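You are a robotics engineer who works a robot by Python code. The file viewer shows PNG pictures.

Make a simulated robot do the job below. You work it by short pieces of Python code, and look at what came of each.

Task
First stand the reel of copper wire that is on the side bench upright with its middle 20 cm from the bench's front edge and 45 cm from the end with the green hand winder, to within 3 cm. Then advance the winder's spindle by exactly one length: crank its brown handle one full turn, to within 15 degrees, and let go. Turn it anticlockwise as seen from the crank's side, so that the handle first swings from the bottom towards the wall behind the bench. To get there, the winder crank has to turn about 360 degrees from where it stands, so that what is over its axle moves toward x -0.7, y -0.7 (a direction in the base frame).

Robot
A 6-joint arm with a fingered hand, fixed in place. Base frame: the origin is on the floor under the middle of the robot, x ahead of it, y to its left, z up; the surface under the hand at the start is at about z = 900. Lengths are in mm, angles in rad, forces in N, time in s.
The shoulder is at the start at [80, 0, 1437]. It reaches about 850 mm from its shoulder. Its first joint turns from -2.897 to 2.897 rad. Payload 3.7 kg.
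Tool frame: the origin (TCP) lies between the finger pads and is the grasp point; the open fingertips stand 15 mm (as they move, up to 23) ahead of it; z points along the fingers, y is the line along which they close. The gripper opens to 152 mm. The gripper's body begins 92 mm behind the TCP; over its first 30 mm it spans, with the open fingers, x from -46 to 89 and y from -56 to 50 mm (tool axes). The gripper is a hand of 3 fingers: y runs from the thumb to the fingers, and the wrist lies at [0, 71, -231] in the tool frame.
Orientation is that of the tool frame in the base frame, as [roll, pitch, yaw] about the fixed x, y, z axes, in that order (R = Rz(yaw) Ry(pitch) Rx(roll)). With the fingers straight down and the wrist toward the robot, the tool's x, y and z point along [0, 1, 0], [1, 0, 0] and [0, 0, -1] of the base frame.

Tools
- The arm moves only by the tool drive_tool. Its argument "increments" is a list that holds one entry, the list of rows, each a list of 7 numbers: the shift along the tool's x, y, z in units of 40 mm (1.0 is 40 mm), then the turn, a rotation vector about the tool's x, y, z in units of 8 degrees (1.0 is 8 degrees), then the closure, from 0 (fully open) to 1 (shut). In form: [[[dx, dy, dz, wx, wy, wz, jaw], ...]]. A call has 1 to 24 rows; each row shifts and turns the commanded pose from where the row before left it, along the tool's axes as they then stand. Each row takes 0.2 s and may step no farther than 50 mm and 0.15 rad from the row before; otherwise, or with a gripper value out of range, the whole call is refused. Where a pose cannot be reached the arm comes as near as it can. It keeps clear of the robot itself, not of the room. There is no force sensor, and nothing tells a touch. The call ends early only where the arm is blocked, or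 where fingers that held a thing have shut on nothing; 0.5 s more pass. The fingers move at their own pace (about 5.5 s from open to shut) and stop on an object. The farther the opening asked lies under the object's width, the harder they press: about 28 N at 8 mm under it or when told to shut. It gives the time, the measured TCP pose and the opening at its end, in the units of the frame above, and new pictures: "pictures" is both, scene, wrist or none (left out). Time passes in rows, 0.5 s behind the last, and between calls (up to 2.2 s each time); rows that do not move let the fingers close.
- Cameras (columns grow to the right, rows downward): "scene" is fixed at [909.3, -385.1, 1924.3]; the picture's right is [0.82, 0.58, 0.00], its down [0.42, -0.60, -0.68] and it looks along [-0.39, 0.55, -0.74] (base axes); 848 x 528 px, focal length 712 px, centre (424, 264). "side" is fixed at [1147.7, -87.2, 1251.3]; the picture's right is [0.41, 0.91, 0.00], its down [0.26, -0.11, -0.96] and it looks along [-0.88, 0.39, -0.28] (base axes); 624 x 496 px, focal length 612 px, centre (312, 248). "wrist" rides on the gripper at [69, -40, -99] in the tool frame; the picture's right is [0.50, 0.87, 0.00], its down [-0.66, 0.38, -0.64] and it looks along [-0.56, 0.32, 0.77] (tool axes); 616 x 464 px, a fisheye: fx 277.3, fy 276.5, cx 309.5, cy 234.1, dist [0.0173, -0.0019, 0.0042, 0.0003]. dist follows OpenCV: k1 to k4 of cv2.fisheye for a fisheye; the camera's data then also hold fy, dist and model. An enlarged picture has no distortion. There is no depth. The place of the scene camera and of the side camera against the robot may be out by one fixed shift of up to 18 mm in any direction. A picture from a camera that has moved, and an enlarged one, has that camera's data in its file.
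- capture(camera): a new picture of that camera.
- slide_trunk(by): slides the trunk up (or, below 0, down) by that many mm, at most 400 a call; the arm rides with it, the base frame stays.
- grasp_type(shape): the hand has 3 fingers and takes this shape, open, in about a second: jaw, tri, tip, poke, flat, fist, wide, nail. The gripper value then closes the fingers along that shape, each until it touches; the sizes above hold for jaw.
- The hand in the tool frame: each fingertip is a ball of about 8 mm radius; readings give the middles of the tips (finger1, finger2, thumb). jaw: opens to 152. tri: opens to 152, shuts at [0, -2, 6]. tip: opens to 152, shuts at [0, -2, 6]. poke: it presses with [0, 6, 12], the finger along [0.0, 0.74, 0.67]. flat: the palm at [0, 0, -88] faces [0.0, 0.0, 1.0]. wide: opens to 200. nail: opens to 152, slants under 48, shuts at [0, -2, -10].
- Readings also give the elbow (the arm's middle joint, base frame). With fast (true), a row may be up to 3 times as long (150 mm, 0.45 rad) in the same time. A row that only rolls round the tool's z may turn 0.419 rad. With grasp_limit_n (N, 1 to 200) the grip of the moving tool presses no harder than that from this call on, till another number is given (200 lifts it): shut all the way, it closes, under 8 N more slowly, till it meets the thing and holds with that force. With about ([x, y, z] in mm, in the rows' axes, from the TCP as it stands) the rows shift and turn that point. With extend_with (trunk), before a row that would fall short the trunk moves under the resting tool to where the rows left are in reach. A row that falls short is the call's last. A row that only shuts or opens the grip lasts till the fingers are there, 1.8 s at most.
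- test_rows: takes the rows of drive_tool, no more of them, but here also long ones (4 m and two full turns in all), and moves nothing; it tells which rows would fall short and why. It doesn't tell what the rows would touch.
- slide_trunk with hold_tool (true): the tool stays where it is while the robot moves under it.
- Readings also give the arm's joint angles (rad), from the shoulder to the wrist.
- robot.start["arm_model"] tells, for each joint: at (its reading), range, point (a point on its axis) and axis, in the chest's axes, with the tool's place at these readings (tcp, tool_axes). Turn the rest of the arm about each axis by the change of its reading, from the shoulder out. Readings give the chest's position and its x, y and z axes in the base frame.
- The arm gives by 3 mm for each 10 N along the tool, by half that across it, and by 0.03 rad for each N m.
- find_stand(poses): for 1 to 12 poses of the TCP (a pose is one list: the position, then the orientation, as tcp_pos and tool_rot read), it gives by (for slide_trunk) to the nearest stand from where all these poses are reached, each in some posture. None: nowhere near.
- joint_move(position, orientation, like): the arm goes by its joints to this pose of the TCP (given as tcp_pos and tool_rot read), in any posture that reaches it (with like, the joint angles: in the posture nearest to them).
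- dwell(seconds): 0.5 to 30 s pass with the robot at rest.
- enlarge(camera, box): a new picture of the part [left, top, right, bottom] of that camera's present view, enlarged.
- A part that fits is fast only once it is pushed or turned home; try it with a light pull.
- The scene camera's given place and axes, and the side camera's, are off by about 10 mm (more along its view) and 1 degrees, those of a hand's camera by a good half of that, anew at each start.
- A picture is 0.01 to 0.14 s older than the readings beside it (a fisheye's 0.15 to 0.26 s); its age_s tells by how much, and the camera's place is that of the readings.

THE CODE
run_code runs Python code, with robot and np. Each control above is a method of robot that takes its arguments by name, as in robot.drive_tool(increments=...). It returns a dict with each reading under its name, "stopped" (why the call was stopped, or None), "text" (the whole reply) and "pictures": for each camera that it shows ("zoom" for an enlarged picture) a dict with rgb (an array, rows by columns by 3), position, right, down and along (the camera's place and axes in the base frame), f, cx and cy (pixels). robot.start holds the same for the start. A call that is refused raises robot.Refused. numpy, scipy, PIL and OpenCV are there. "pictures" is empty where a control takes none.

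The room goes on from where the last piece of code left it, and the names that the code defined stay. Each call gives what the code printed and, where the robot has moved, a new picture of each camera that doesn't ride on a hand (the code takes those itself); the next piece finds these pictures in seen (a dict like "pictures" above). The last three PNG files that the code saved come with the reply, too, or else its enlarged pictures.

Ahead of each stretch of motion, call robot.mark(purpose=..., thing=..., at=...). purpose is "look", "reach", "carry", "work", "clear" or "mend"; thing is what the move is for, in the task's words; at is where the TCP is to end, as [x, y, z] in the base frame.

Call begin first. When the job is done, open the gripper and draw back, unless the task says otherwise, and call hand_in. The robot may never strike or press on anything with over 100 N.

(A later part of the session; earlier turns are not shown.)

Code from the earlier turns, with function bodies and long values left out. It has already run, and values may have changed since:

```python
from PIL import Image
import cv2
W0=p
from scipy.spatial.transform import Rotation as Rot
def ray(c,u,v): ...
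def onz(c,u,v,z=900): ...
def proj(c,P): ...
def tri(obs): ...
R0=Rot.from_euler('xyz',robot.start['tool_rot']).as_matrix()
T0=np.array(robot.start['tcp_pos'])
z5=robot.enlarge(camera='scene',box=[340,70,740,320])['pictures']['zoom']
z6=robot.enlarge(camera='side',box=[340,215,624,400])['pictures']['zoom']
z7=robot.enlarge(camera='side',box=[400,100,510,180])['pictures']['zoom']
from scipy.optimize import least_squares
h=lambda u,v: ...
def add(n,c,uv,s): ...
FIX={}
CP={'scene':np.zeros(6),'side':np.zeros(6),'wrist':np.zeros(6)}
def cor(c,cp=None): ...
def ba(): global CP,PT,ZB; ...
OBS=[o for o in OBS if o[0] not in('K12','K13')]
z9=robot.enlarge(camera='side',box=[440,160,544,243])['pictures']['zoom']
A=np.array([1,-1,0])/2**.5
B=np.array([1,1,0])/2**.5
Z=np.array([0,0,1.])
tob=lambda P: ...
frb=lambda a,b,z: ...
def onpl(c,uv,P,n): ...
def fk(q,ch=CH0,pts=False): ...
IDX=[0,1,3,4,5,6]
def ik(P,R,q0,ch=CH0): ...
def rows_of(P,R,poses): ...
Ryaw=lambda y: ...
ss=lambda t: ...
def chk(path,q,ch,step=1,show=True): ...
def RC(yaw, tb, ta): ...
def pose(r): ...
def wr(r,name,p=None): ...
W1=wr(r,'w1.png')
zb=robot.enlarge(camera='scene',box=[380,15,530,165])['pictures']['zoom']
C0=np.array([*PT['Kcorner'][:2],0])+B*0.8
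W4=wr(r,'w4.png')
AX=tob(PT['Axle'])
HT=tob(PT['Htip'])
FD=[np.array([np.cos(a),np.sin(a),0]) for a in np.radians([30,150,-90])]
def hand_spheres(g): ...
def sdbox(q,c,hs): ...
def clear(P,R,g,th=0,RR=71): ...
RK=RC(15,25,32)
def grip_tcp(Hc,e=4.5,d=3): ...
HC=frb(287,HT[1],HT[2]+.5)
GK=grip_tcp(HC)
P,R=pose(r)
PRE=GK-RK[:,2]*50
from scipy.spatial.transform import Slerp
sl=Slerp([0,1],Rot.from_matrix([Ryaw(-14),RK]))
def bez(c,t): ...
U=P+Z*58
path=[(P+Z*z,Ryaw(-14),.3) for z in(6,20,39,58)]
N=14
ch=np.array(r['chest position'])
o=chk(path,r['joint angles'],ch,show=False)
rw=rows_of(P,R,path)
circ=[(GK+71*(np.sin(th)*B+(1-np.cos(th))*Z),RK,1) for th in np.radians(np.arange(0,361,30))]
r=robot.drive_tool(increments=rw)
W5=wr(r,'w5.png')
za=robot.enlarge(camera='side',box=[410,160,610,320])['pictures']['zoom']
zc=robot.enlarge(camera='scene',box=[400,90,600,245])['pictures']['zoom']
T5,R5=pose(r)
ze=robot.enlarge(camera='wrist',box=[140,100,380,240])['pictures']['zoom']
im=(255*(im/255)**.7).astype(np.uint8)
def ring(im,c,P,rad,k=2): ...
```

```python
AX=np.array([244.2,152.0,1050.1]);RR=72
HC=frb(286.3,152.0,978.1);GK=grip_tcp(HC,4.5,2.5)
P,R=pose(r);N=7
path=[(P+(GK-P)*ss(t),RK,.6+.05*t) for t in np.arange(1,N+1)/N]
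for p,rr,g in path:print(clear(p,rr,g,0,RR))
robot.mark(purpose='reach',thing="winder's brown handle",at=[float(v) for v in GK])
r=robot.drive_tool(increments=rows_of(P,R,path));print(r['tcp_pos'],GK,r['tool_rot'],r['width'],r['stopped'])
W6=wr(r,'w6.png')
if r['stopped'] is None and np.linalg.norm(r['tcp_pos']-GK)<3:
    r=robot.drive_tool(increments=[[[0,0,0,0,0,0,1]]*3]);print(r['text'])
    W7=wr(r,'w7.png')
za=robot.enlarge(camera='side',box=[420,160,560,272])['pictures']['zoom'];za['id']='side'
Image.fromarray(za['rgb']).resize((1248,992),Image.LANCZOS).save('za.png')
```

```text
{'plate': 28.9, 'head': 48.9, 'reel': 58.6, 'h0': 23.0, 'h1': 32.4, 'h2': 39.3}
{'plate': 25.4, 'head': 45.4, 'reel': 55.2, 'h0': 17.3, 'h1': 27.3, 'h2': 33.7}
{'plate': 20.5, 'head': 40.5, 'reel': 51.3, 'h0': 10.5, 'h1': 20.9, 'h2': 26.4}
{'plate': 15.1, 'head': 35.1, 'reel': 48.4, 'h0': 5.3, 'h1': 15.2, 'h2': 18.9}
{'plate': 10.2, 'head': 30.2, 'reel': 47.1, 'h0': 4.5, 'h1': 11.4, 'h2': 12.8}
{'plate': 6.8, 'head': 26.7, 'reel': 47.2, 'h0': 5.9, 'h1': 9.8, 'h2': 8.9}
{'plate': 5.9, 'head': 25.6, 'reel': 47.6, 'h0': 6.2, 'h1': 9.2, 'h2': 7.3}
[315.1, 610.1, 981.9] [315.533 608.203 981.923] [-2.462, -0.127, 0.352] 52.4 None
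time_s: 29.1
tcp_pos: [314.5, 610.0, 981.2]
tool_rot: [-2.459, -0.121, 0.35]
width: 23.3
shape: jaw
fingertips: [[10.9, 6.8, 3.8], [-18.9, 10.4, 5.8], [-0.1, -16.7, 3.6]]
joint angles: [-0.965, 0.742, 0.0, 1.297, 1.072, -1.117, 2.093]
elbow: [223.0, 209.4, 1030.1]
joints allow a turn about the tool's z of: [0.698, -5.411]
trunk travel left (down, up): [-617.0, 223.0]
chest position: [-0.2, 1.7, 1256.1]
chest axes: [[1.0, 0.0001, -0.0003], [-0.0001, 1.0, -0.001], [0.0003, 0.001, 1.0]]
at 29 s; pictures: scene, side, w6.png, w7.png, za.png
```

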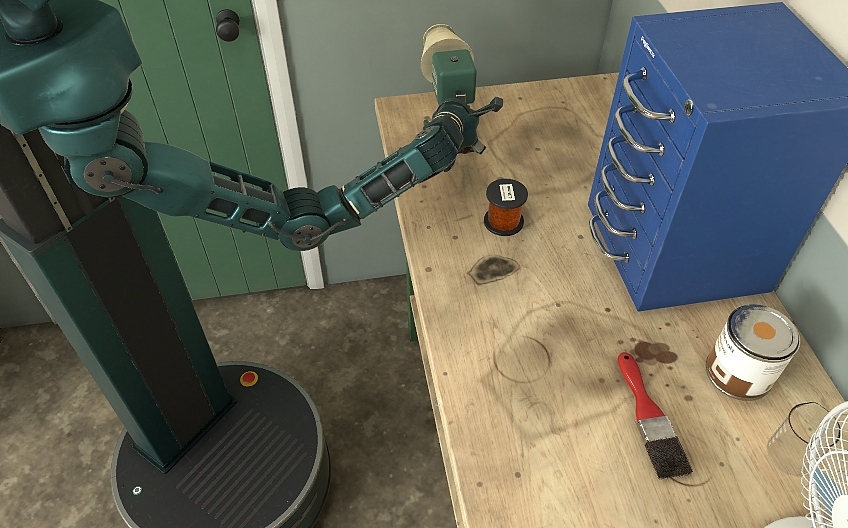

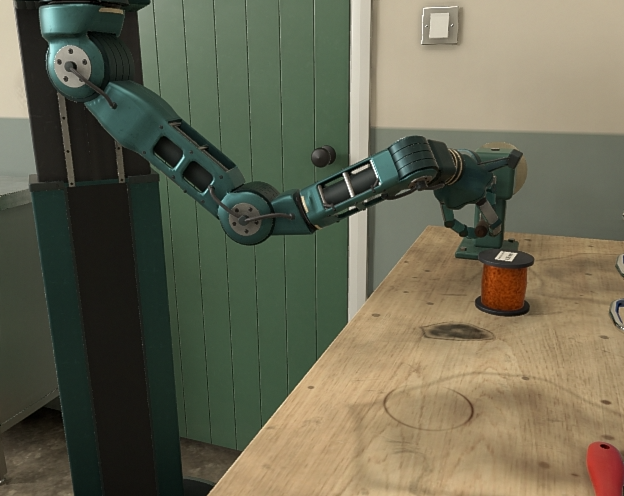

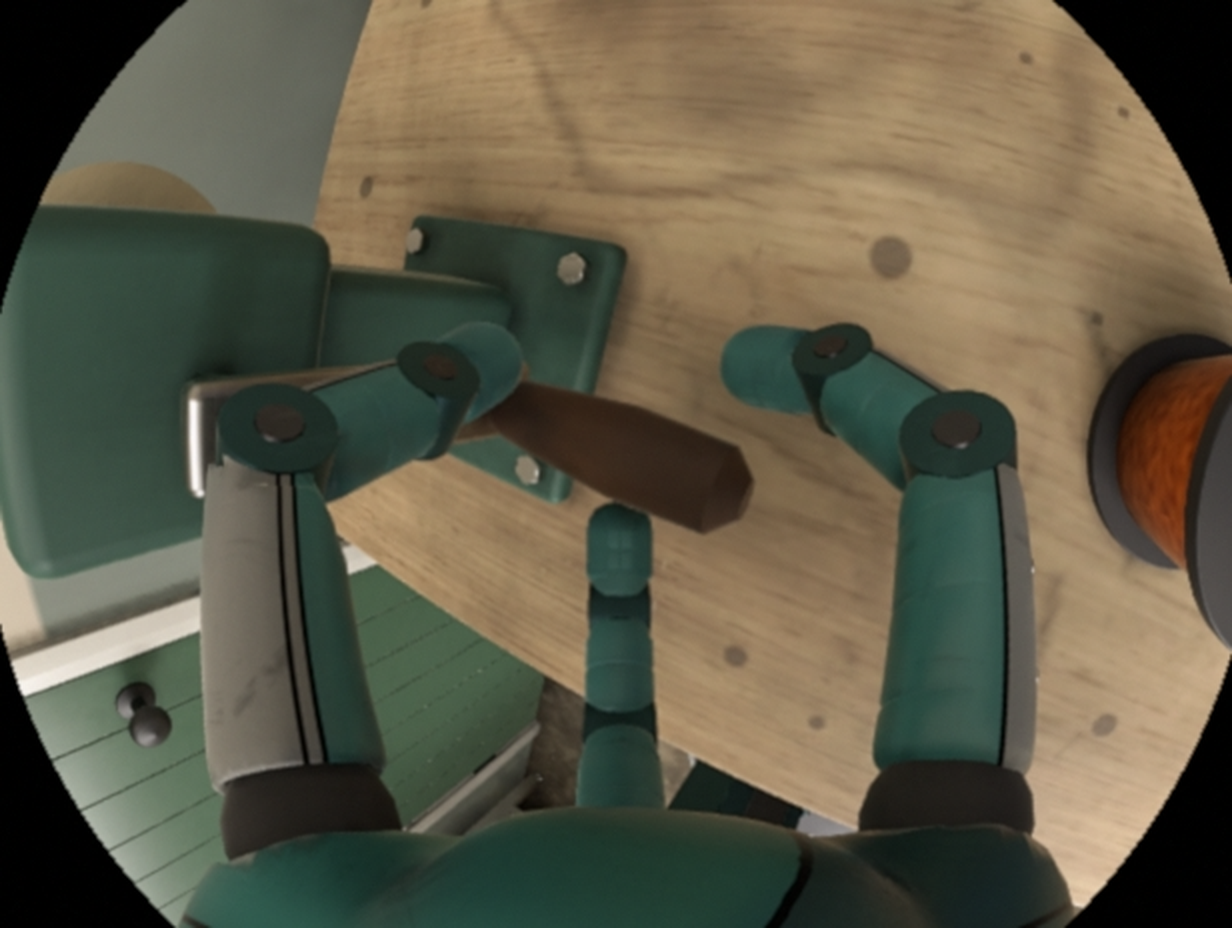

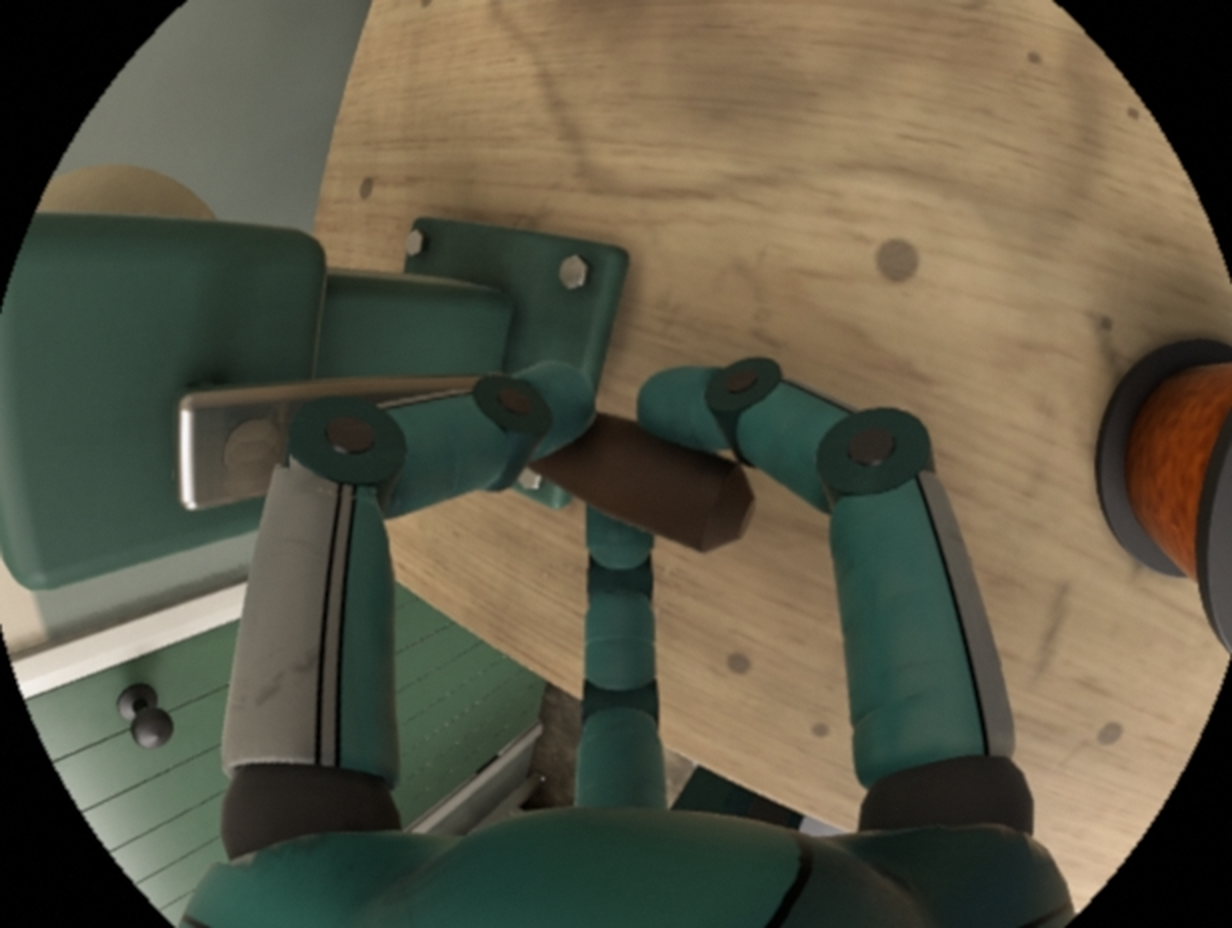

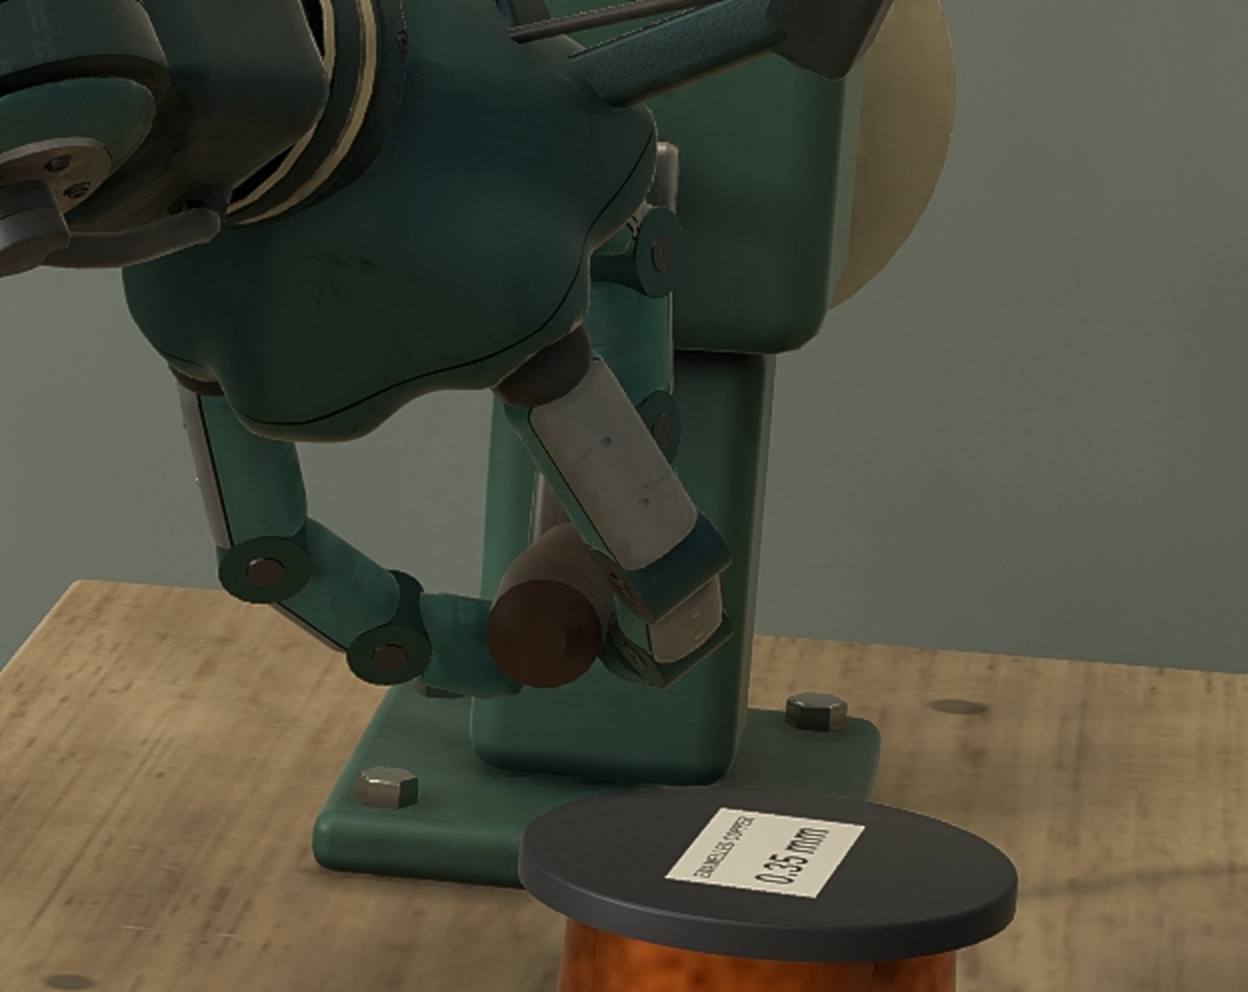

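```python
Hn=tob(onpl(za,h(541,641),frb(316,0,0),A));print('handle now',Hn)
th0=np.arctan2(Hn[1]-152.4,1050.3-Hn[2]);print(np.degrees(th0))
PK,R=pose(r);RKm=R
cir=lambda th:RR*(np.sin(th)*B-np.cos(th)*Z)
CK=PK-cir(th0)
def crank(P,R,ths):
    return rows_of(P,R,[(CK+cir(t),R,1) for t in ths])
ths=th0+(np.pi/2-th0)*np.cumsum([3,6,9,11,12,12,12,11,8,4,2])/90
robot.mark(purpose='work',thing="winder's brown handle",at=[float(v) for v in CK+cir(0)])
r=robot.drive_tool(increments=crank(PK,R,ths));print(r['text']);print(tob(np.array(r['tcp_pos'])),tob(CK+cir(ths[-1])))
W8=wr(r,'w8.png')
za=robot.enlarge(camera='side',box=[420,120,600,264])['pictures']['zoom'];za['id']='side'
Image.fromarray(za['rgb']).resize((1248,992),Image.LANCZOS).save('za.png')
```

```text
handle now [316.  150.7 978. ]
-1.3469554748430528
time_s: 31.8
tcp_pos: [372.6, 663.4, 1058.0]
tool_rot: [-2.456, -0.132, 0.34]
width: 8.2
shape: jaw
fingertips: [[5.6, 4.1, 3.7], [-9.7, 5.1, 5.8], [0.1, -11.6, 4.6]]
joint angles: [-0.939, 1.108, 0.0, 0.81, 1.138, -1.075, 1.955]
elbow: [268.1, 260.0, 1134.3]
joints allow a turn about the tool's z of: [0.698, -0.349]
trunk travel left (down, up): [-617.0, 223.0]
chest position: [-0.1, 1.5, 1256.7]
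chest axes: [[1.0, -0.0002, -0.0014], [0.0002, 1.0, -0.0012], [0.0014, 0.0012, 1.0]]
[ 288.9  234.6 1058. ] [ 285.6  229.4 1053.2]
at 32 s; pictures: scene, side, w8.png, za.png
```

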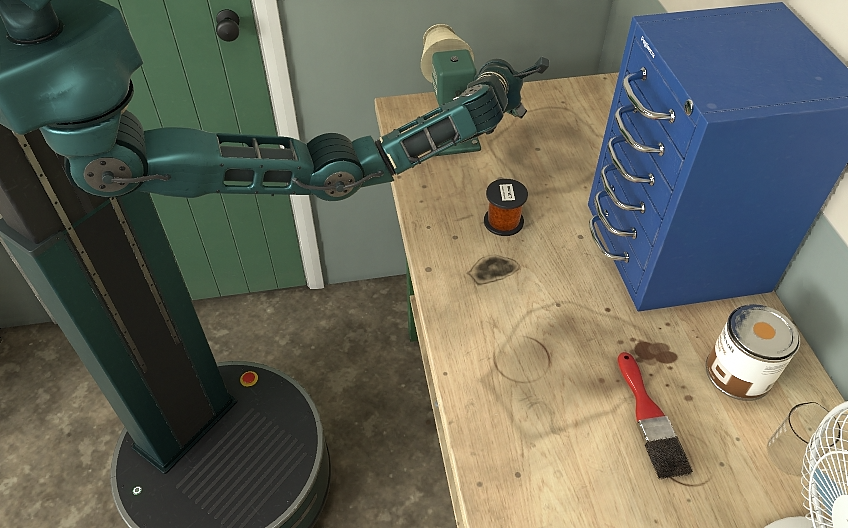

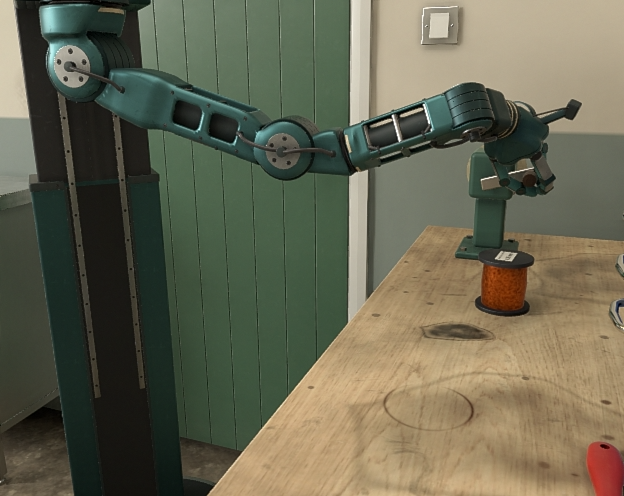

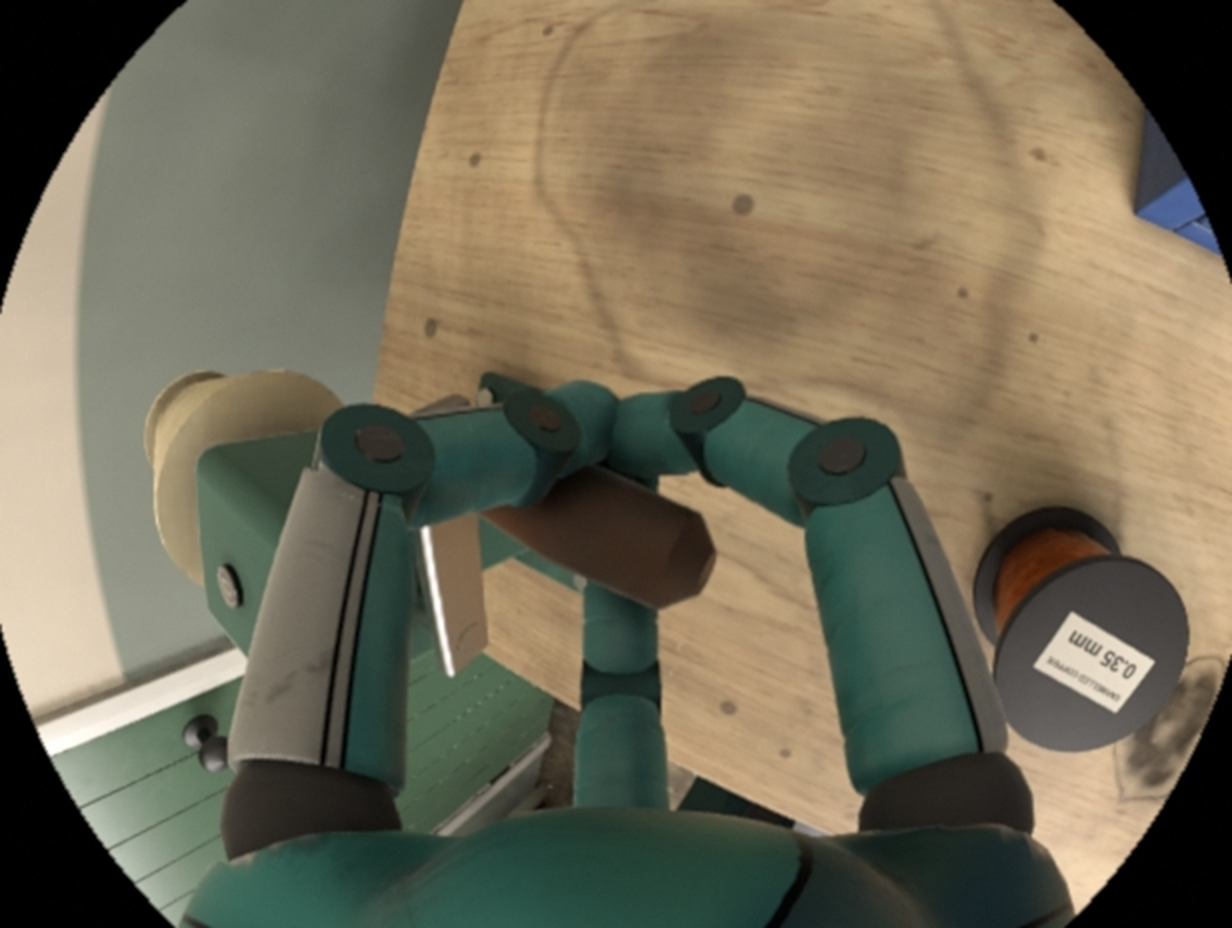

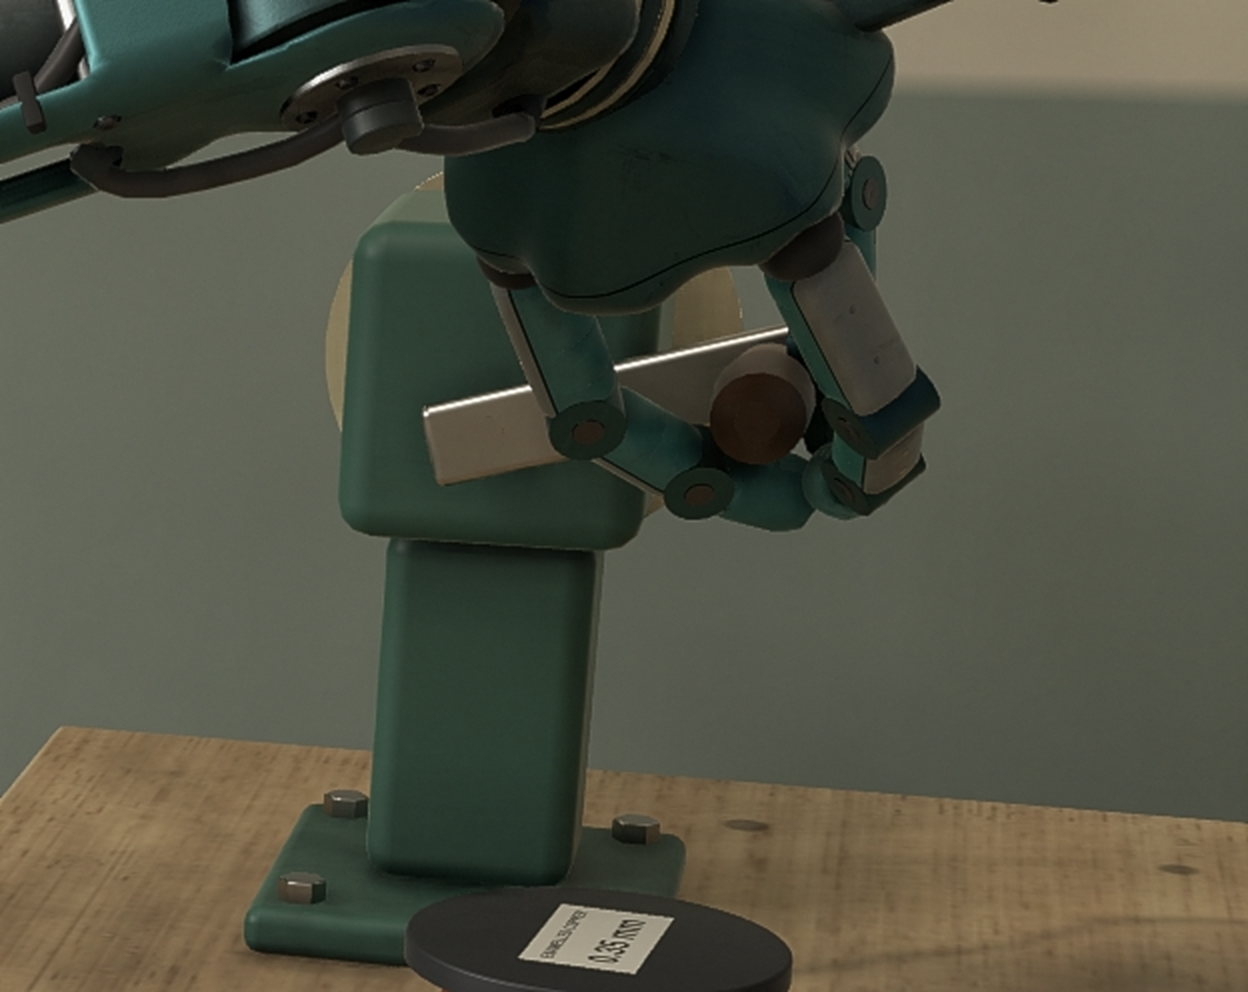

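```python
import re,json
def cmd_pose(r):
    P,R=pose(r);est=[]
    for d in np.linspace(0,1,5,endpoint=False):
        sh=np.ones(3)*d
        t=robot.test_rows(increments=[[[*map(float,R.T@sh/40),0,0,0,.9]]])['text']
        tips=np.array(json.loads(t.split('(base frame): ')[1].split('\n')[0]))
        est.append((tips-np.array(r['fingertips'])@R.T).mean(0)-sh)
    return np.mean(est,0)
P,R=pose(r);print(tob(P),tob(cmd_pose(r)))
Hn=tob(onpl(za,h(759,422),frb(316,0,0),A));print('handle now',Hn,np.degrees(np.arctan2(Hn[1]-152.4,1050.3-Hn[2])),np.hypot(Hn[1]-152.4,1050.3-Hn[2]))
print(tob(onpl(W8,h(698,562),frb(316,0,0),A)),tri([(cor(W8),*h(698,562)),(cor(za),*h(759,422))]))
for n,uv in(('K8',(743,204)),('K12',(475,160)),('K2',(728,708)),('K3',(785,753))):print(n,2*proj(cor(W8),PT[n])+.5,uv)
thn=np.arctan2(Hn[1]-152.4,1050.3-Hn[2])
print(clear(P,R,1-3/76,thn,RR))
ch=np.array(r['chest position']);q0=np.array(r['joint angles'])
for yaw in(-15,0,15,30,45):
  for tb in(10,25,40):
    for ta in(60,70):
        Rr=RC(yaw,tb,ta);ts=np.radians(np.arange(180,361,30))
        pp=[(frb(292,152,1050)+cir(t)-Rr[:,2]*5,Rr,.88) for t in ts]
        o=chk(pp,q0,ch,show=False);Q=np.array([x[0][IDX] for x in o])
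        J=np.array([[tob(p) for p in fk(x[0],ch,True)[2]] for x in o])
        print(yaw,tb,ta,'err',round(max(x[1] for x in o),1),Q.min(0).round(2),Q.max(0).round(2),'reel',min(clear(p,rr,g,t)['reel'] for (p,rr,g),t in zip(pp,ts)),'elb',J[-1,3],'wr',J[-1,5])
```

```text
[ 288.9  234.6 1058. ] [ 285.9  228.8 1055.1]
handle now [ 316.   221.8 1071. ] 106.60831065683752 72.42133663500006
[ 316.   214.9 1061.2] (array([ 383.965,  632.836, 1071.887]), [0.9, 0.9])
K8 [736.661 195.293] (743, 204)
K12 [469.115 152.28 ] (475, 160)
K2 [725.837 697.713] (728, 708)
K3 [783.203 743.099] (785, 753)
{'plate': 24.5, 'head': 55.1, 'reel': 112.7, 'h0': -1.3, 'h1': -8.8, 'h2': -6.3}
-15 10 60 err 16.8 [-0.87  0.57  1.06  1.16 -1.07  2.57] [-0.85  0.9   1.61  1.38 -0.92  3.  ] reel 4.9 elb [ 532.2 -185.6 1028. ] wr [ 513.7   76.6 1053.2]
-15 10 70 err 2.5 [-0.84  0.55  0.86  1.32 -0.98  2.34] [-0.83  0.85  1.54  1.7  -0.93  3.  ] reel -14.8 elb [ 537.9 -179.5 1034.7] wr [ 525.5   83.5 1014. ]
-15 25 60 err 0.0 [-0.87  0.49  1.12  1.2  -0.99  2.22] [-0.86  0.81  1.7   1.58 -0.9   2.85] reel 20.5 elb [ 532.8 -202.9 1010.1] wr [ 513.7   59.7 1031.1]
-15 25 70 err 0.0 [-0.84  0.51  0.84  1.49 -1.01  1.98] [-0.83  0.81  1.56  1.89 -0.93  2.67] reel -2.4 elb [ 538.  -185.2 1028.2] wr [525.5  76.5 995. ]
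-15 40 60 err 0.0 [-0.87  0.44  1.1   1.4  -0.94  1.83] [-0.86  0.74  1.71  1.81 -0.89  2.49] reel 23.1 elb [ 533.3 -214.2  999.6] wr [ 513.7   49.1 1005.4]
-15 40 70 err 0.0 [-0.84  0.49  0.74  1.71 -1.15  1.62] [-0.83  0.78  1.53  2.05 -0.95  2.28] reel -0.0 elb [ 537.8 -183.2 1030.4] wr [525.5  74.7 974.9]
0 10 60 err 0.0 [-0.85  0.59  0.92  1.3  -1.11  2.18] [-0.84  0.91  1.56  1.6  -1.05  2.79] reel 17.2 elb [ 535.5 -173.8 1041.7] wr [ 521.1   89.9 1042.7]
0 10 70 err 0.0 [-0.83  0.58  0.64  1.54 -1.13  1.94] [-0.82  0.88  1.47  1.88 -1.03  2.64] reel -5.3 elb [ 539.9 -160.9 1058.5] wr [ 530.5   97.  1002.4]
0 25 60 err 0.0 [-0.85  0.53  0.98  1.43 -1.07  1.88] [-0.84  0.84  1.61  1.73 -1.04  2.49] reel 20.5 elb [ 535.9 -188.4 1024.7] wr [ 521.    75.2 1024.4]
0 25 70 err 0.0 [-0.83  0.55  0.59  1.7  -1.24  1.62] [-0.82  0.85  1.46  1.99 -1.05  2.3 ] reel -2.4 elb [ 539.9 -162.1 1056.9] wr [530.5  92.5 987.3]
0 40 60 err 0.0 [-0.85  0.48  0.97  1.58 -1.14  1.54] [-0.84  0.78  1.63  1.87 -1.05  2.15] reel 23.1 elb [ 536.2 -197.5 1015.2] wr [ 521.    65.8 1002.9]
0 40 70 err 0.0 [-0.83  0.54  0.42  1.85 -1.41  1.27] [-0.82  0.9   1.43  2.07 -1.12  1.96] reel -0.0 elb [ 539.5 -152.2 1071.4] wr [530.5  92.1 971.6]
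15 10 60 err 0.0 [-0.83  0.63  0.71  1.49 -1.22  1.82] [-0.83  0.96  1.47  1.73 -1.18  2.45] reel 17.2 elb [ 537.9 -156.2 1065.4] wr [ 526.7  106.  1035.6]
15 10 70 err 3.8 [-0.82  0.62  0.23  1.73 -1.37  1.5 ] [-0.81  1.03  1.36  1.98 -1.15  2.29] reel -5.3 elb [ 540.9 -130.7 1110.1] wr [533.8 107.9 997.1]
15 25 60 err 0.0 [-0.84  0.58  0.8   1.59 -1.27  1.57] [-0.83  0.89  1.52  1.8  -1.19  2.17] reel 20.5 elb [ 538.2 -170.1 1046.2] wr [ 526.7   92.6 1021.8]
15 25 70 err 5.1 [-0.82  0.6   0.23  1.83 -1.47  1.24] [-0.81  1.01  1.36  2.   -1.21  1.99] reel -2.4 elb [ 540.8 -133.3 1104.6] wr [533.6 103.2 987.5]
15 40 60 err 0.0 [-0.84  0.54  0.82  1.69 -1.34  1.28] [-0.83  0.84  1.54  1.86 -1.22  1.87] reel 23.1 elb [ 538.4 -178.7 1035.6] wr [ 526.7   83.3 1004.9]
15 40 70 err 8.2 [-0.82  0.59  0.23  1.92 -1.58  0.98] [-0.81  0.99  1.33  2.   -1.3   1.7 ] reel -0.0 elb [ 540.6 -135.8 1099.8] wr [533.3  98.9 978.9]
30 10 60 err 0.4 [-0.83  0.69  0.23  1.64 -1.45  1.35] [-0.82  1.09  1.36  1.79 -1.32  2.15] reel 17.2 elb [ 538.8 -122.  1130.2] wr [ 530.1  123.3 1032.8]
30 10 70 err 15.1 [-0.81  0.68  0.23  1.85 -1.49  1.29] [-0.81  1.03  1.24  1.94 -1.31  1.99] reel -7.9 elb [ 541.7 -129.7 1112.2] wr [ 535.2  109.7 1000.9]
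30 25 60 err 0.0 [-0.83  0.64  0.57  1.68 -1.47  1.25] [-0.82  0.96  1.42  1.79 -1.35  1.9 ] reel 20.5 elb [ 539.5 -147.3 1079.3] wr [ 530.2  110.7 1023.4]
30 25 70 err 15.2 [-0.81  0.66  0.23  1.9  -1.59  1.04] [-0.81  1.02  1.24  1.94 -1.39  1.73] reel -5.6 elb [ 541.7 -131.1 1109.1] wr [535.3 107.1 995.4]
30 40 60 err 0.0 [-0.83  0.6   0.65  1.73 -1.52  1.02] [-0.82  0.91  1.46  1.8  -1.39  1.63] reel 23.1 elb [ 539.7 -158.8 1061.6] wr [ 530.2  100.3 1011.2]
30 40 70 err 16.4 [-0.81  0.66  0.23  1.89 -1.67  0.79] [-0.81  1.01  1.24  1.94 -1.49  1.47] reel -3.7 elb [ 541.7 -132.6 1106.1] wr [535.2 104.6 990.1]
45 10 60 err 11.1 [-0.82  0.75  0.23  1.72 -1.57  1.15] [-0.82  1.12  1.24  1.74 -1.49  1.88] reel 15.7 elb [ 538.9 -120.5 1134.1] wr [ 530.3  126.  1039.6]
45 10 70 err 25.6 [-0.81  0.74  0.23  1.88 -1.7   1.09] [-0.81  1.16  1.11  1.92 -1.49  1.72] reel -12.7 elb [ 542.2 -127.8 1116.3] wr [ 536.1  113.1 1008.2]
45 25 60 err 3.7 [-0.82  0.7   0.24  1.71 -1.63  0.89] [-0.82  1.09  1.33  1.73 -1.52  1.65] reel 18.8 elb [ 539.3 -122.3 1129.4] wr [ 530.9  122.7 1031.3]
45 25 70 err 23.8 [-0.81  0.73  0.23  1.83 -1.78  0.84] [-0.81  1.12  1.14  1.91 -1.58  1.48] reel -9.9 elb [ 542.2 -128.3 1115.2] wr [ 536.1  112.1 1006.1]
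45 40 60 err 0.0 [-0.82  0.65  0.43  1.69 -1.67  0.72] [-0.82  0.98  1.39  1.72 -1.57  1.41] reel 21.0 elb [ 539.9 -137.2 1097.1] wr [ 531.4  115.7 1021.4]
45 40 70 err 22.5 [-0.81  0.72  0.24  1.76 -1.83  0.58] [-0.81  1.1   1.15  1.89 -1.66  1.24] reel -7.6 elb [ 542.2 -129.  1113.7] wr [ 536.1  110.9 1003.5]
at 32 s; pictures: scene, side
```

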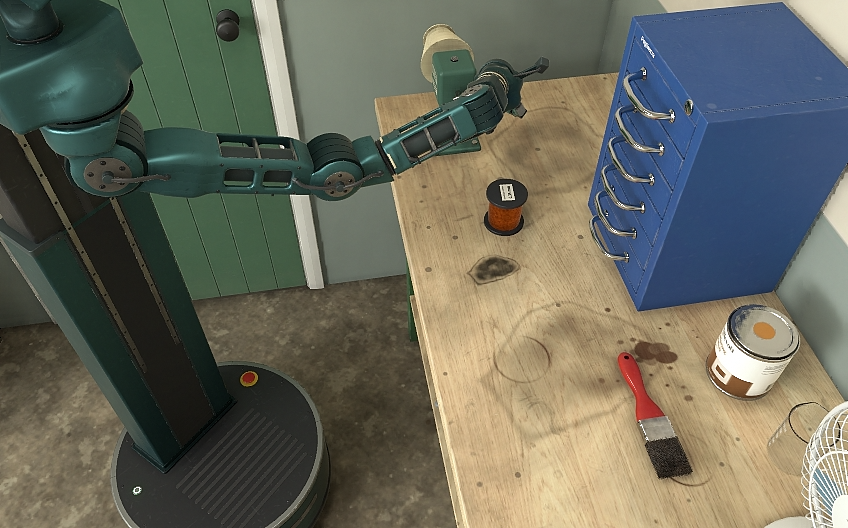

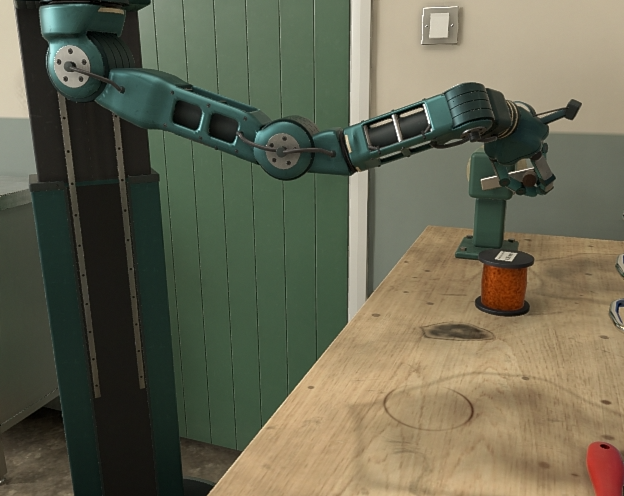

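```python
def addw(W,d):
    for n,uv in d.items(): add(n,W,h(*uv),.6)
addw(W8,dict(K8=(743,204),K12=(475,160),K2=(728,708),K3=(785,753),KS1=(963,293),KS2=(1033,338),K13=(547,31),Kx=(431,327)))
addw(W5,dict(KS1=(948,44),KS2=(1033,82),Kx=(395,172)))
addw(W7,dict(KS1=(1034,58),KS2=(1133,113),K7=(897,260),Kx=(366,187),B2=(572,272),K2=(739,663),K3=(821,730),K5=(1109,734)))
addw(W4,dict(KS1=(178,216),KS2=(264,157)));addw(W0,dict(KS1=(983,187),KS2=(1070,213)))
for n,c,uv in(('KS1',z5,(437,242)),('KS2',z5,(439,269)),('KS1',z6,h(1061,443)),('KS2',z6,h(1039,477)),('Kx',z6,h(825,198)),('Kx',zb,(653,294)),('K13',z5,(472.5,68))):add(n,c,uv,1)
add('Axle',W7,h(256,452),1.5)
CAMT=R0.T@(W0['position']-T0)
VW=[W0,W1,W4,W5,W7,W8];VI={id(w):i for i,w in enumerate(VW)};FV={'F':0,'G':1,'H':3}
VT=[w['position']-w['R']@CAMT for w in VW]
names=sorted({o[0] for o in OBS if o[0] not in FIX});nv=len(VW);o0=22+6*nv
x0=[*CP['scene'],*CP['side'],*CP['wrist'],900,0,0,0]+[0]*6*nv
for n in names:x0+=list(tri([(cor(o[1]),*o[2]) for o in OBS if o[0]==n])[0])
def f2(x):
    cp={'scene':x[:6],'side':x[6:12],'wrist':x[12:18]};dv=x[22:o0].reshape(nv,6);M=Rot.from_rotvec(dv[:,3:].copy()).as_matrix()
    mv=lambda i,p:VT[i]+dv[i,:3]+M[i]@(p-VT[i])
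    pt={n:mv(FV[n[0]],p) for n,p in FIX.items()};pt.update({n:x[o0+3*i:o0+3*i+3] for i,n in enumerate(names)})
    r_=[];cc={}
    for n,c,uv,s in OBS:
        if id(c) not in cc:
            d=cor(c,cp)
            if c['id']=='wrist':
                i=VI.get(id(c),0);d['position']=mv(i,d['position'])
                for k in('right','down','along'):d[k]=M[i]@d[k]
            cc[id(c)]=d
        r_+=list((proj(cc[id(c)],pt[n])-uv)/s)
    sh=x[19:22]
    r_+=list((x[:3]-sh)/9)+list(x[3:6]/.015)+list((x[6:9]-sh)/9)+list(x[9:12]/.015)+list(x[12:15]/5)+list(x[15:18]/.009)+list(sh/10)+[(x[18]-900)/2]
    r_+=list(dv[:,:3].ravel()/1.5)+list(dv[:,3:].ravel()/.005)+[(pt[n][2]-x[18])/.3 for n in names if n[0]=='K']
    return np.array(r_)
s=least_squares(f2,x0,x_scale='jac',loss='soft_l1',f_scale=2);x=s.x;print(s.cost,len(s.fun)-len(x),x[18])
CP={'scene':x[:6],'side':x[6:12],'wrist':x[12:18]};PT={n:x[o0+3*i:o0+3*i+3] for i,n in enumerate(names)};dv=x[22:o0].reshape(nv,6)
print(CP['wrist'])
for i in range(nv):print(tob(VT[i]),tob(VT[i]+dv[i,:3]),np.degrees(dv[i,3:]))
for n in('Htip','Axle','Kcorner'):print(n,tob(PT[n]))
print('now',tob(onpl(za,h(759,422),PT['Htip'],A)))
# finger 2 joint discs as seen from the side
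n2=R@np.cross([0,0,1],FD[1]);n2*=np.sign(n2@A);Pt=VT[-1]+dv[-1,:3]
for uv in((699,494),(588,432)):
    q=R.T@(onpl(za,h(*uv),Pt+n2*10,n2)-Pt);print(q@FD[1],q[2])
for W,T,uvs in((W7,VT[4],((350,434),(513,400))),(W8,VT[5],((379,443),(545,417)))):
    print([ (W['R'].T@(onpl(W,h(*uv),T+W['R'][:,0]*10,W['R'][:,0])-T)).round(1) for uv in uvs])
```

```text
599.3173721758848 191 899.9435227254319
[-2.73  -0.495 -1.682 -0.004  0.002 -0.011]
[ 343.2   81.2 1118.4] [ 343.    81.3 1117.7] [-0.022  0.032 -0.012]
[ 920.1   64.9 1119.5] [ 919.2   65.  1119.7] [0.099 0.014 0.434]
[448.  200.3 939.3] [448.7 199.3 938.9] [-0.037  0.023  0.13 ]
[ 312.7  135.6 1021.6] [ 314.5  134.1 1022.2] [-0.45   0.004 -0.203]
[284.7 154.5 980. ] [284.3 155.3 981. ] [-0.026  0.031 -0.068]
[ 287.1  234.3 1057.5] [ 286.5  235.6 1056.9] [ 0.246  0.059 -0.071]
Htip [316.4 150.5 977.2]
Axle [ 246.4  150.7 1049.2]
Kcorner [  0.1  -0.2 899.9]
now [ 316.4  219.9 1069.5]
29.054760158797453 -11.549306174306832
45.250058906269096 -42.00875119854689
[array([ 10. , -50.7, -42.3]), array([ 10. , -28.3, -16.8])]
[array([ 10. , -46.2, -41.8]), array([ 10. , -21.5, -17.9])]
at 32 s; pictures: none, as the robot has not moved
```

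```python
for it in range(2):
    bad=[i for i,o in enumerate(OBS) if np.abs(s.fun[2*i:2*i+2]).max()>8]
    for i in bad:print(OBS[i][0],OBS[i][1]['id'],VI.get(id(OBS[i][1])),s.fun[2*i:2*i+2])
    if not bad:break
    OBS=[o for i,o in enumerate(OBS) if i not in bad]
    s=least_squares(f2,s.x,x_scale='jac',loss='soft_l1',f_scale=2)
x=s.x;print(s.cost,len(s.fun)-len(x),x[18])
CP={'scene':x[:6],'side':x[6:12],'wrist':x[12:18]};PT={n:x[o0+3*i:o0+3*i+3] for i,n in enumerate(names)};dv=x[22:o0].reshape(nv,6)
print(CP['wrist'])
for i in range(nv):print(tob(VT[i]),tob(VT[i]+dv[i,:3]),np.degrees(dv[i,3:]))
for n in('Htip','Axle','Kcorner'):print(n,tob(PT[n]))
print('now',tob(onpl(za,h(759,422),PT['Htip'],A)))
Pt=VT[-1]+dv[-1,:3]
for uv in((699,494),(588,432)):
    q=R.T@(onpl(za,h(*uv),Pt+n2*10,n2)-Pt);print(q@FD[1],q[2])
c=robot.capture(camera='wrist');print(c['text'])
```

```text
KS2 wrist 0 [-81.661  24.416]
Kx scene None [-174.554    8.983]
30.705820237719784 187 900.1598426755115
[-2.755 -0.663 -1.892 -0.005  0.003 -0.012]
[ 343.2   81.2 1118.4] [ 343.1   81.5 1117.9] [-0.009  0.027  0.013]
[ 920.1   64.9 1119.5] [ 919.2   65.  1119.5] [0.138 0.023 0.36 ]
[448.  200.3 939.3] [448.9 199.3 939.1] [-0.005  0.033  0.087]
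[ 312.7  135.6 1021.6] [ 314.5  134.2 1022.1] [-0.47   0.027 -0.205]
[284.7 154.5 980. ] [284.2 155.3 980.8] [-0.059 -0.    -0.055]
[ 287.1  234.3 1057.5] [ 286.3  235.2 1057. ] [ 0.29  -0.022 -0.058]
Htip [316.5 150.7 977.4]
Axle [ 246.8  150.8 1049.5]
Kcorner [ -0.6   0.3 900.1]
now [ 316.5  220.  1069.7]
28.629889010750166 -11.388851896152953
44.84355569760377 -41.837536344971745
taken
at 32 s; pictures: none, as the robot has not moved
```

```python
AX=np.array([245.5,150.8,1049.6]);RR=72
def hand_spheres(g):
    rr=8+76*(1-g);S=[]
    j3=np.interp(rr,[8,11,17,38,69,84],[20,23,28.5,46,72,82]);j2=np.interp(rr,[8,11,17,38,69,84],[44,46,51,63,72,72]);zj=np.interp(rr,[8,38,69],[-42,-47,-53])
    for k,d in enumerate(FD):
        pts=[d*rr+[0,0,5],d*j3+[0,0,-17],d*j2+[0,0,zj],d*36+[0,0,-98]];rad=[8,9,11,13]
        for i in range(3):
            for t in np.linspace(0,1,7): S.append([*(pts[i]*(1-t)+pts[i+1]*t),rad[i]*(1-t)+rad[i+1]*t,k])
        S.append([*(d*33+[0,0,-110]),22,3])
    S+=[[0,0,-130,50,3],[75,-43,-108,25,3],[0,35,-185,50,3],[0,71,-231,70,3]]
    return np.array(S)
R=pose(r)[1];PC=cmd_pose(r)
def tcp_for(th,tb,a,e,u):
    bp=B*np.cos(np.radians(tb))+Z*np.sin(np.radians(tb));kp=np.cross(A,bp)
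    return frb(a,AX[1],AX[2])+cir(th)+e*bp+u*kp
N=14;path=[];TH=[]
for t in np.arange(1,N+1)/N:
    th=np.radians(106+72*ss(np.clip((t-.04)/.96,0,1)));k=ss(t)
    g=np.interp(t,[0,.07,.6,.85,1],[.88,.86,.83,.79,.79])
    e=np.interp(t,[0,1],[2.5,1.3]);u=np.interp(t,[0,.07,.25,.6,.85,1],[-17,-16,-11,-7,-1,2.6])
    path.append((tcp_for(th,25+3*k,286+9*k,e,u),RC(15,25+3*k,32+26*k),g));TH.append(th)
o=chk(path,q0,ch,show=False);print(tob(PC))
for (p,rr,g),(q,e),th in zip(path,o,TH):print(round(np.degrees(th)),tob(p),round(g,2),q[IDX].round(2),round(e,1),clear(p,rr,g,th,RR))
RK2=RC(15,28,58)
rest=[(tcp_for(t,28,295,1.3,2.6),RK2,.88) for t in np.radians(np.arange(180,376,15))]
for (p,rr,g),t in list(zip(rest,np.radians(np.arange(180,376,15))))[-4:]:print(clear(p,rr,g,t,RR),clear(p,rr,.7,t,RR))
rw=rows_of(PC,RK,path);print(np.abs(np.array(rw[0])).max(0))
print(robot.test_rows(increments=rows_of(PC,RK,path+rest[2::2]))['text'])
```

```text
[ 285.9  228.8 1055.1]
106 [ 286.1  228.9 1056.3] 0.86 [-0.94  1.09  0.84  1.14 -1.08  1.97] 0.0 {'plate': 16.8, 'head': 50.4, 'reel': 111.8, 'h0': 3.9, 'h1': 4.0, 'h2': -4.8}
108 [ 286.5  227.2 1060.6] 0.86 [-0.93  1.08  0.85  1.16 -1.09  1.97] 0.0 {'plate': 17.0, 'head': 50.9, 'reel': 113.8, 'h0': 3.3, 'h1': 3.4, 'h2': -5.2}
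112 [ 287.1  224.6 1067. ] 0.85 [-0.93  1.08  0.87  1.19 -1.1   1.97] 0.0 {'plate': 17.5, 'head': 51.4, 'reel': 116.9, 'h0': 2.8, 'h1': 2.8, 'h2': -5.6}
118 [ 287.8  221.  1074.5] 0.85 [-0.92  1.07  0.89  1.23 -1.11  1.97] 0.0 {'plate': 18.3, 'head': 50.1, 'reel': 120.5, 'h0': 2.8, 'h1': 2.4, 'h2': -5.9}
124 [ 288.6  216.4 1082.4] 0.84 [-0.9   1.06  0.92  1.27 -1.13  1.97] 0.0 {'plate': 19.2, 'head': 48.0, 'reel': 124.0, 'h0': 3.4, 'h1': 2.3, 'h2': -6.3}
132 [ 289.5  210.2 1090.5] 0.84 [-0.89  1.04  0.95  1.32 -1.14  1.98] 0.0 {'plate': 20.2, 'head': 45.9, 'reel': 127.7, 'h0': 4.1, 'h1': 2.2, 'h2': -6.6}
140 [ 290.5  202.7 1098.1] 0.84 [-0.88  1.02  0.99  1.37 -1.16  1.98] 0.0 {'plate': 21.4, 'head': 45.4, 'reel': 130.9, 'h0': 4.6, 'h1': 2.0, 'h2': -6.6}
148 [ 291.5  194.1 1104.8] 0.83 [-0.87  1.    1.03  1.42 -1.17  1.99] 0.0 {'plate': 22.6, 'head': 47.0, 'reel': 133.5, 'h0': 5.1, 'h1': 1.9, 'h2': -6.5}
156 [ 292.4  184.9 1110.6] 0.82 [-0.86  0.97  1.08  1.47 -1.18  2.  ] 0.0 {'plate': 23.7, 'head': 50.5, 'reel': 135.7, 'h0': 5.4, 'h1': 1.8, 'h2': -5.6}
163 [ 293.2  175.7 1115.3] 0.81 [-0.85  0.95  1.12  1.51 -1.19  2.01] 0.0 {'plate': 24.6, 'head': 54.3, 'reel': 137.3, 'h0': 5.5, 'h1': 2.0, 'h2': -4.0}
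169 [ 293.9  167.3 1118.7] 0.8 [-0.85  0.92  1.15  1.55 -1.19  2.01] 0.0 {'plate': 25.5, 'head': 57.3, 'reel': 138.3, 'h0': 5.4, 'h1': 2.4, 'h2': -2.1}
174 [ 294.5  160.4 1121.1] 0.79 [-0.84  0.91  1.18  1.58 -1.19  2.02] 0.0 {'plate': 26.4, 'head': 58.0, 'reel': 139.0, 'h0': 5.0, 'h1': 2.9, 'h2': -0.1}
177 [ 294.9  155.5 1122.9] 0.79 [-0.84  0.89  1.2   1.6  -1.2   2.02] 0.0 {'plate': 27.3, 'head': 58.6, 'reel': 139.9, 'h0': 3.9, 'h1': 2.8, 'h2': 1.3}
178 [ 295.   153.2 1124.5] 0.79 [-0.84  0.89  1.21  1.6  -1.2   2.03] 0.0 {'plate': 27.9, 'head': 59.0, 'reel': 141.2, 'h0': 2.6, 'h1': 2.8, 'h2': 2.6}
{'plate': 29.9, 'head': 49.9, 'reel': 53.6, 'h0': -3.5, 'h1': -4.0, 'h2': -3.8} {'plate': 23.6, 'head': 43.6, 'reel': 49.9, 'h0': 8.5, 'h1': 9.7, 'h2': 8.9}
{'plate': 29.9, 'head': 50.2, 'reel': 37.6, 'h0': -3.5, 'h1': -4.0, 'h2': -3.8} {'plate': 23.6, 'head': 43.6, 'reel': 37.6, 'h0': 8.5, 'h1': 9.7, 'h2': 8.9}
{'plate': 29.9, 'head': 50.6, 'reel': 26.0, 'h0': -3.5, 'h1': -4.0, 'h2': -3.8} {'plate': 23.6, 'head': 43.6, 'reel': 26.0, 'h0': 8.5, 'h1': 9.7, 'h2': 8.9}
{'plate': 29.9, 'head': 50.2, 'reel': 22.0, 'h0': -3.5, 'h1': -4.0, 'h2': -3.8} {'plate': 23.6, 'head': 43.6, 'reel': 22.0, 'h0': 8.5, 'h1': 9.7, 'h2': 8.9}
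[0.205 0.097 0.207 0.314 0.149 0.029 0.86 ]
every row is in reach
fingertips at the last pose, as now bent (base frame): [[322.0, 604.0, 976.0], [309.0, 597.0, 973.0], [313.0, 608.0, 989.0]]
at 32 s; pictures: scene, side
```

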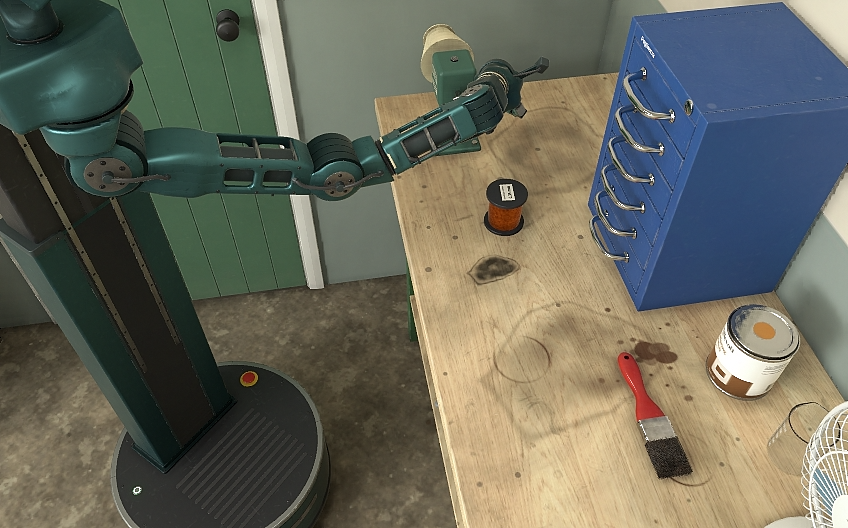

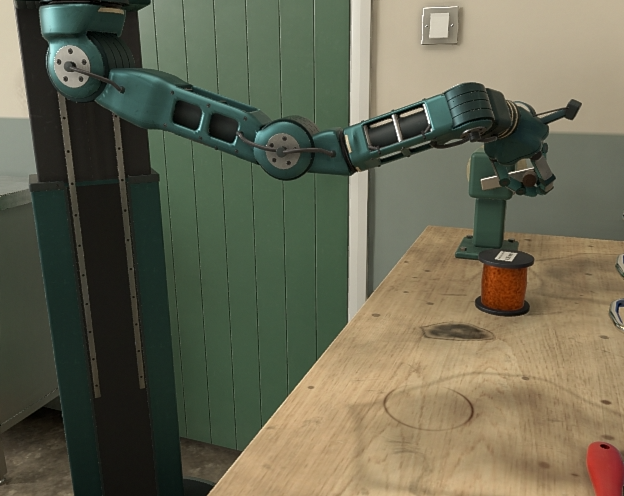

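```python
path=[];TH=[]
for t in np.arange(1,N+1)/N:
    th=np.radians(106+72*ss(np.clip((t-.04)/.96,0,1)));k=ss(t)
    g=np.interp(t,[0,.07,.6,.85,1],[.86,.84,.81,.785,.785])
    e=np.interp(t,[0,.55,.8,1],[6.5,6,3.8,1.3]);u=np.interp(t,[0,.07,.25,.6,.85,1],[-17,-16,-11,-7,-1,2.6])
    path.append((tcp_for(th,25+3*k,286+9*k,e,u),RC(15,25+3*k,32+26*k),g));TH.append(th)
print([min(v for k,v in clear(*p,th,RR).items()) for p,th in zip(path,TH)])
robot.mark(purpose='work',thing="winder's brown handle",at=[float(v) for v in path[-1][0]])
r=robot.drive_tool(increments=rows_of(PC,RK,path));print(r['text'])
print(tob(np.array(r['tcp_pos'])),tob(path[-1][0]),tob(cmd_pose(r)),Rot.from_matrix(RK2).as_euler('xyz'))
W9=wr(r,'w9.png')
za=robot.enlarge(camera='side',box=[400,90,580,234])['pictures']['zoom'];za['id']='side'
Image.fromarray(za['rgb']).resize((1248,992),Image.LANCZOS).save('za.png')
zc=robot.enlarge(camera='scene',box=[390,20,560,130])['pictures']['zoom'];zc['id']='scene'
Image.fromarray(zc['rgb']).save('zc.png')
```

```text
[-0.2, -0.5, -0.9, -1.3, -1.6, -1.7, -1.6, -1.5, -1.4, -0.7, 0.3, 1.4, 2.1, 2.9]
time_s: 35.1
tcp_pos: [318.9, 600.2, 1123.2]
tool_rot: [-2.058, -0.034, 0.519]
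width: 32.5
shape: jaw
fingertips: [[15.9, 8.8, 4.2], [-19.9, 11.5, 6.7], [0.9, -23.0, 4.4]]
joint angles: [-0.836, 0.888, 0.0, 1.21, 1.604, -1.201, 2.023]
elbow: [273.6, 213.2, 1067.4]
joints allow a turn about the tool's z of: [0.698, -2.094]
trunk travel left (down, up): [-617.0, 223.0]
chest position: [-0.2, 0.8, 1256.4]
chest axes: [[1.0, -0.0001, -0.0003], [0.0001, 1.0, -0.0005], [0.0003, 0.0005, 1.0]]
[ 295.7  151.9 1123.2] [ 295.   153.2 1124.5] [ 295.6  152.6 1124.4] [-2.058 -0.032  0.517]
at 35 s; pictures: scene, side, w9.png, za.png, zc.png
```

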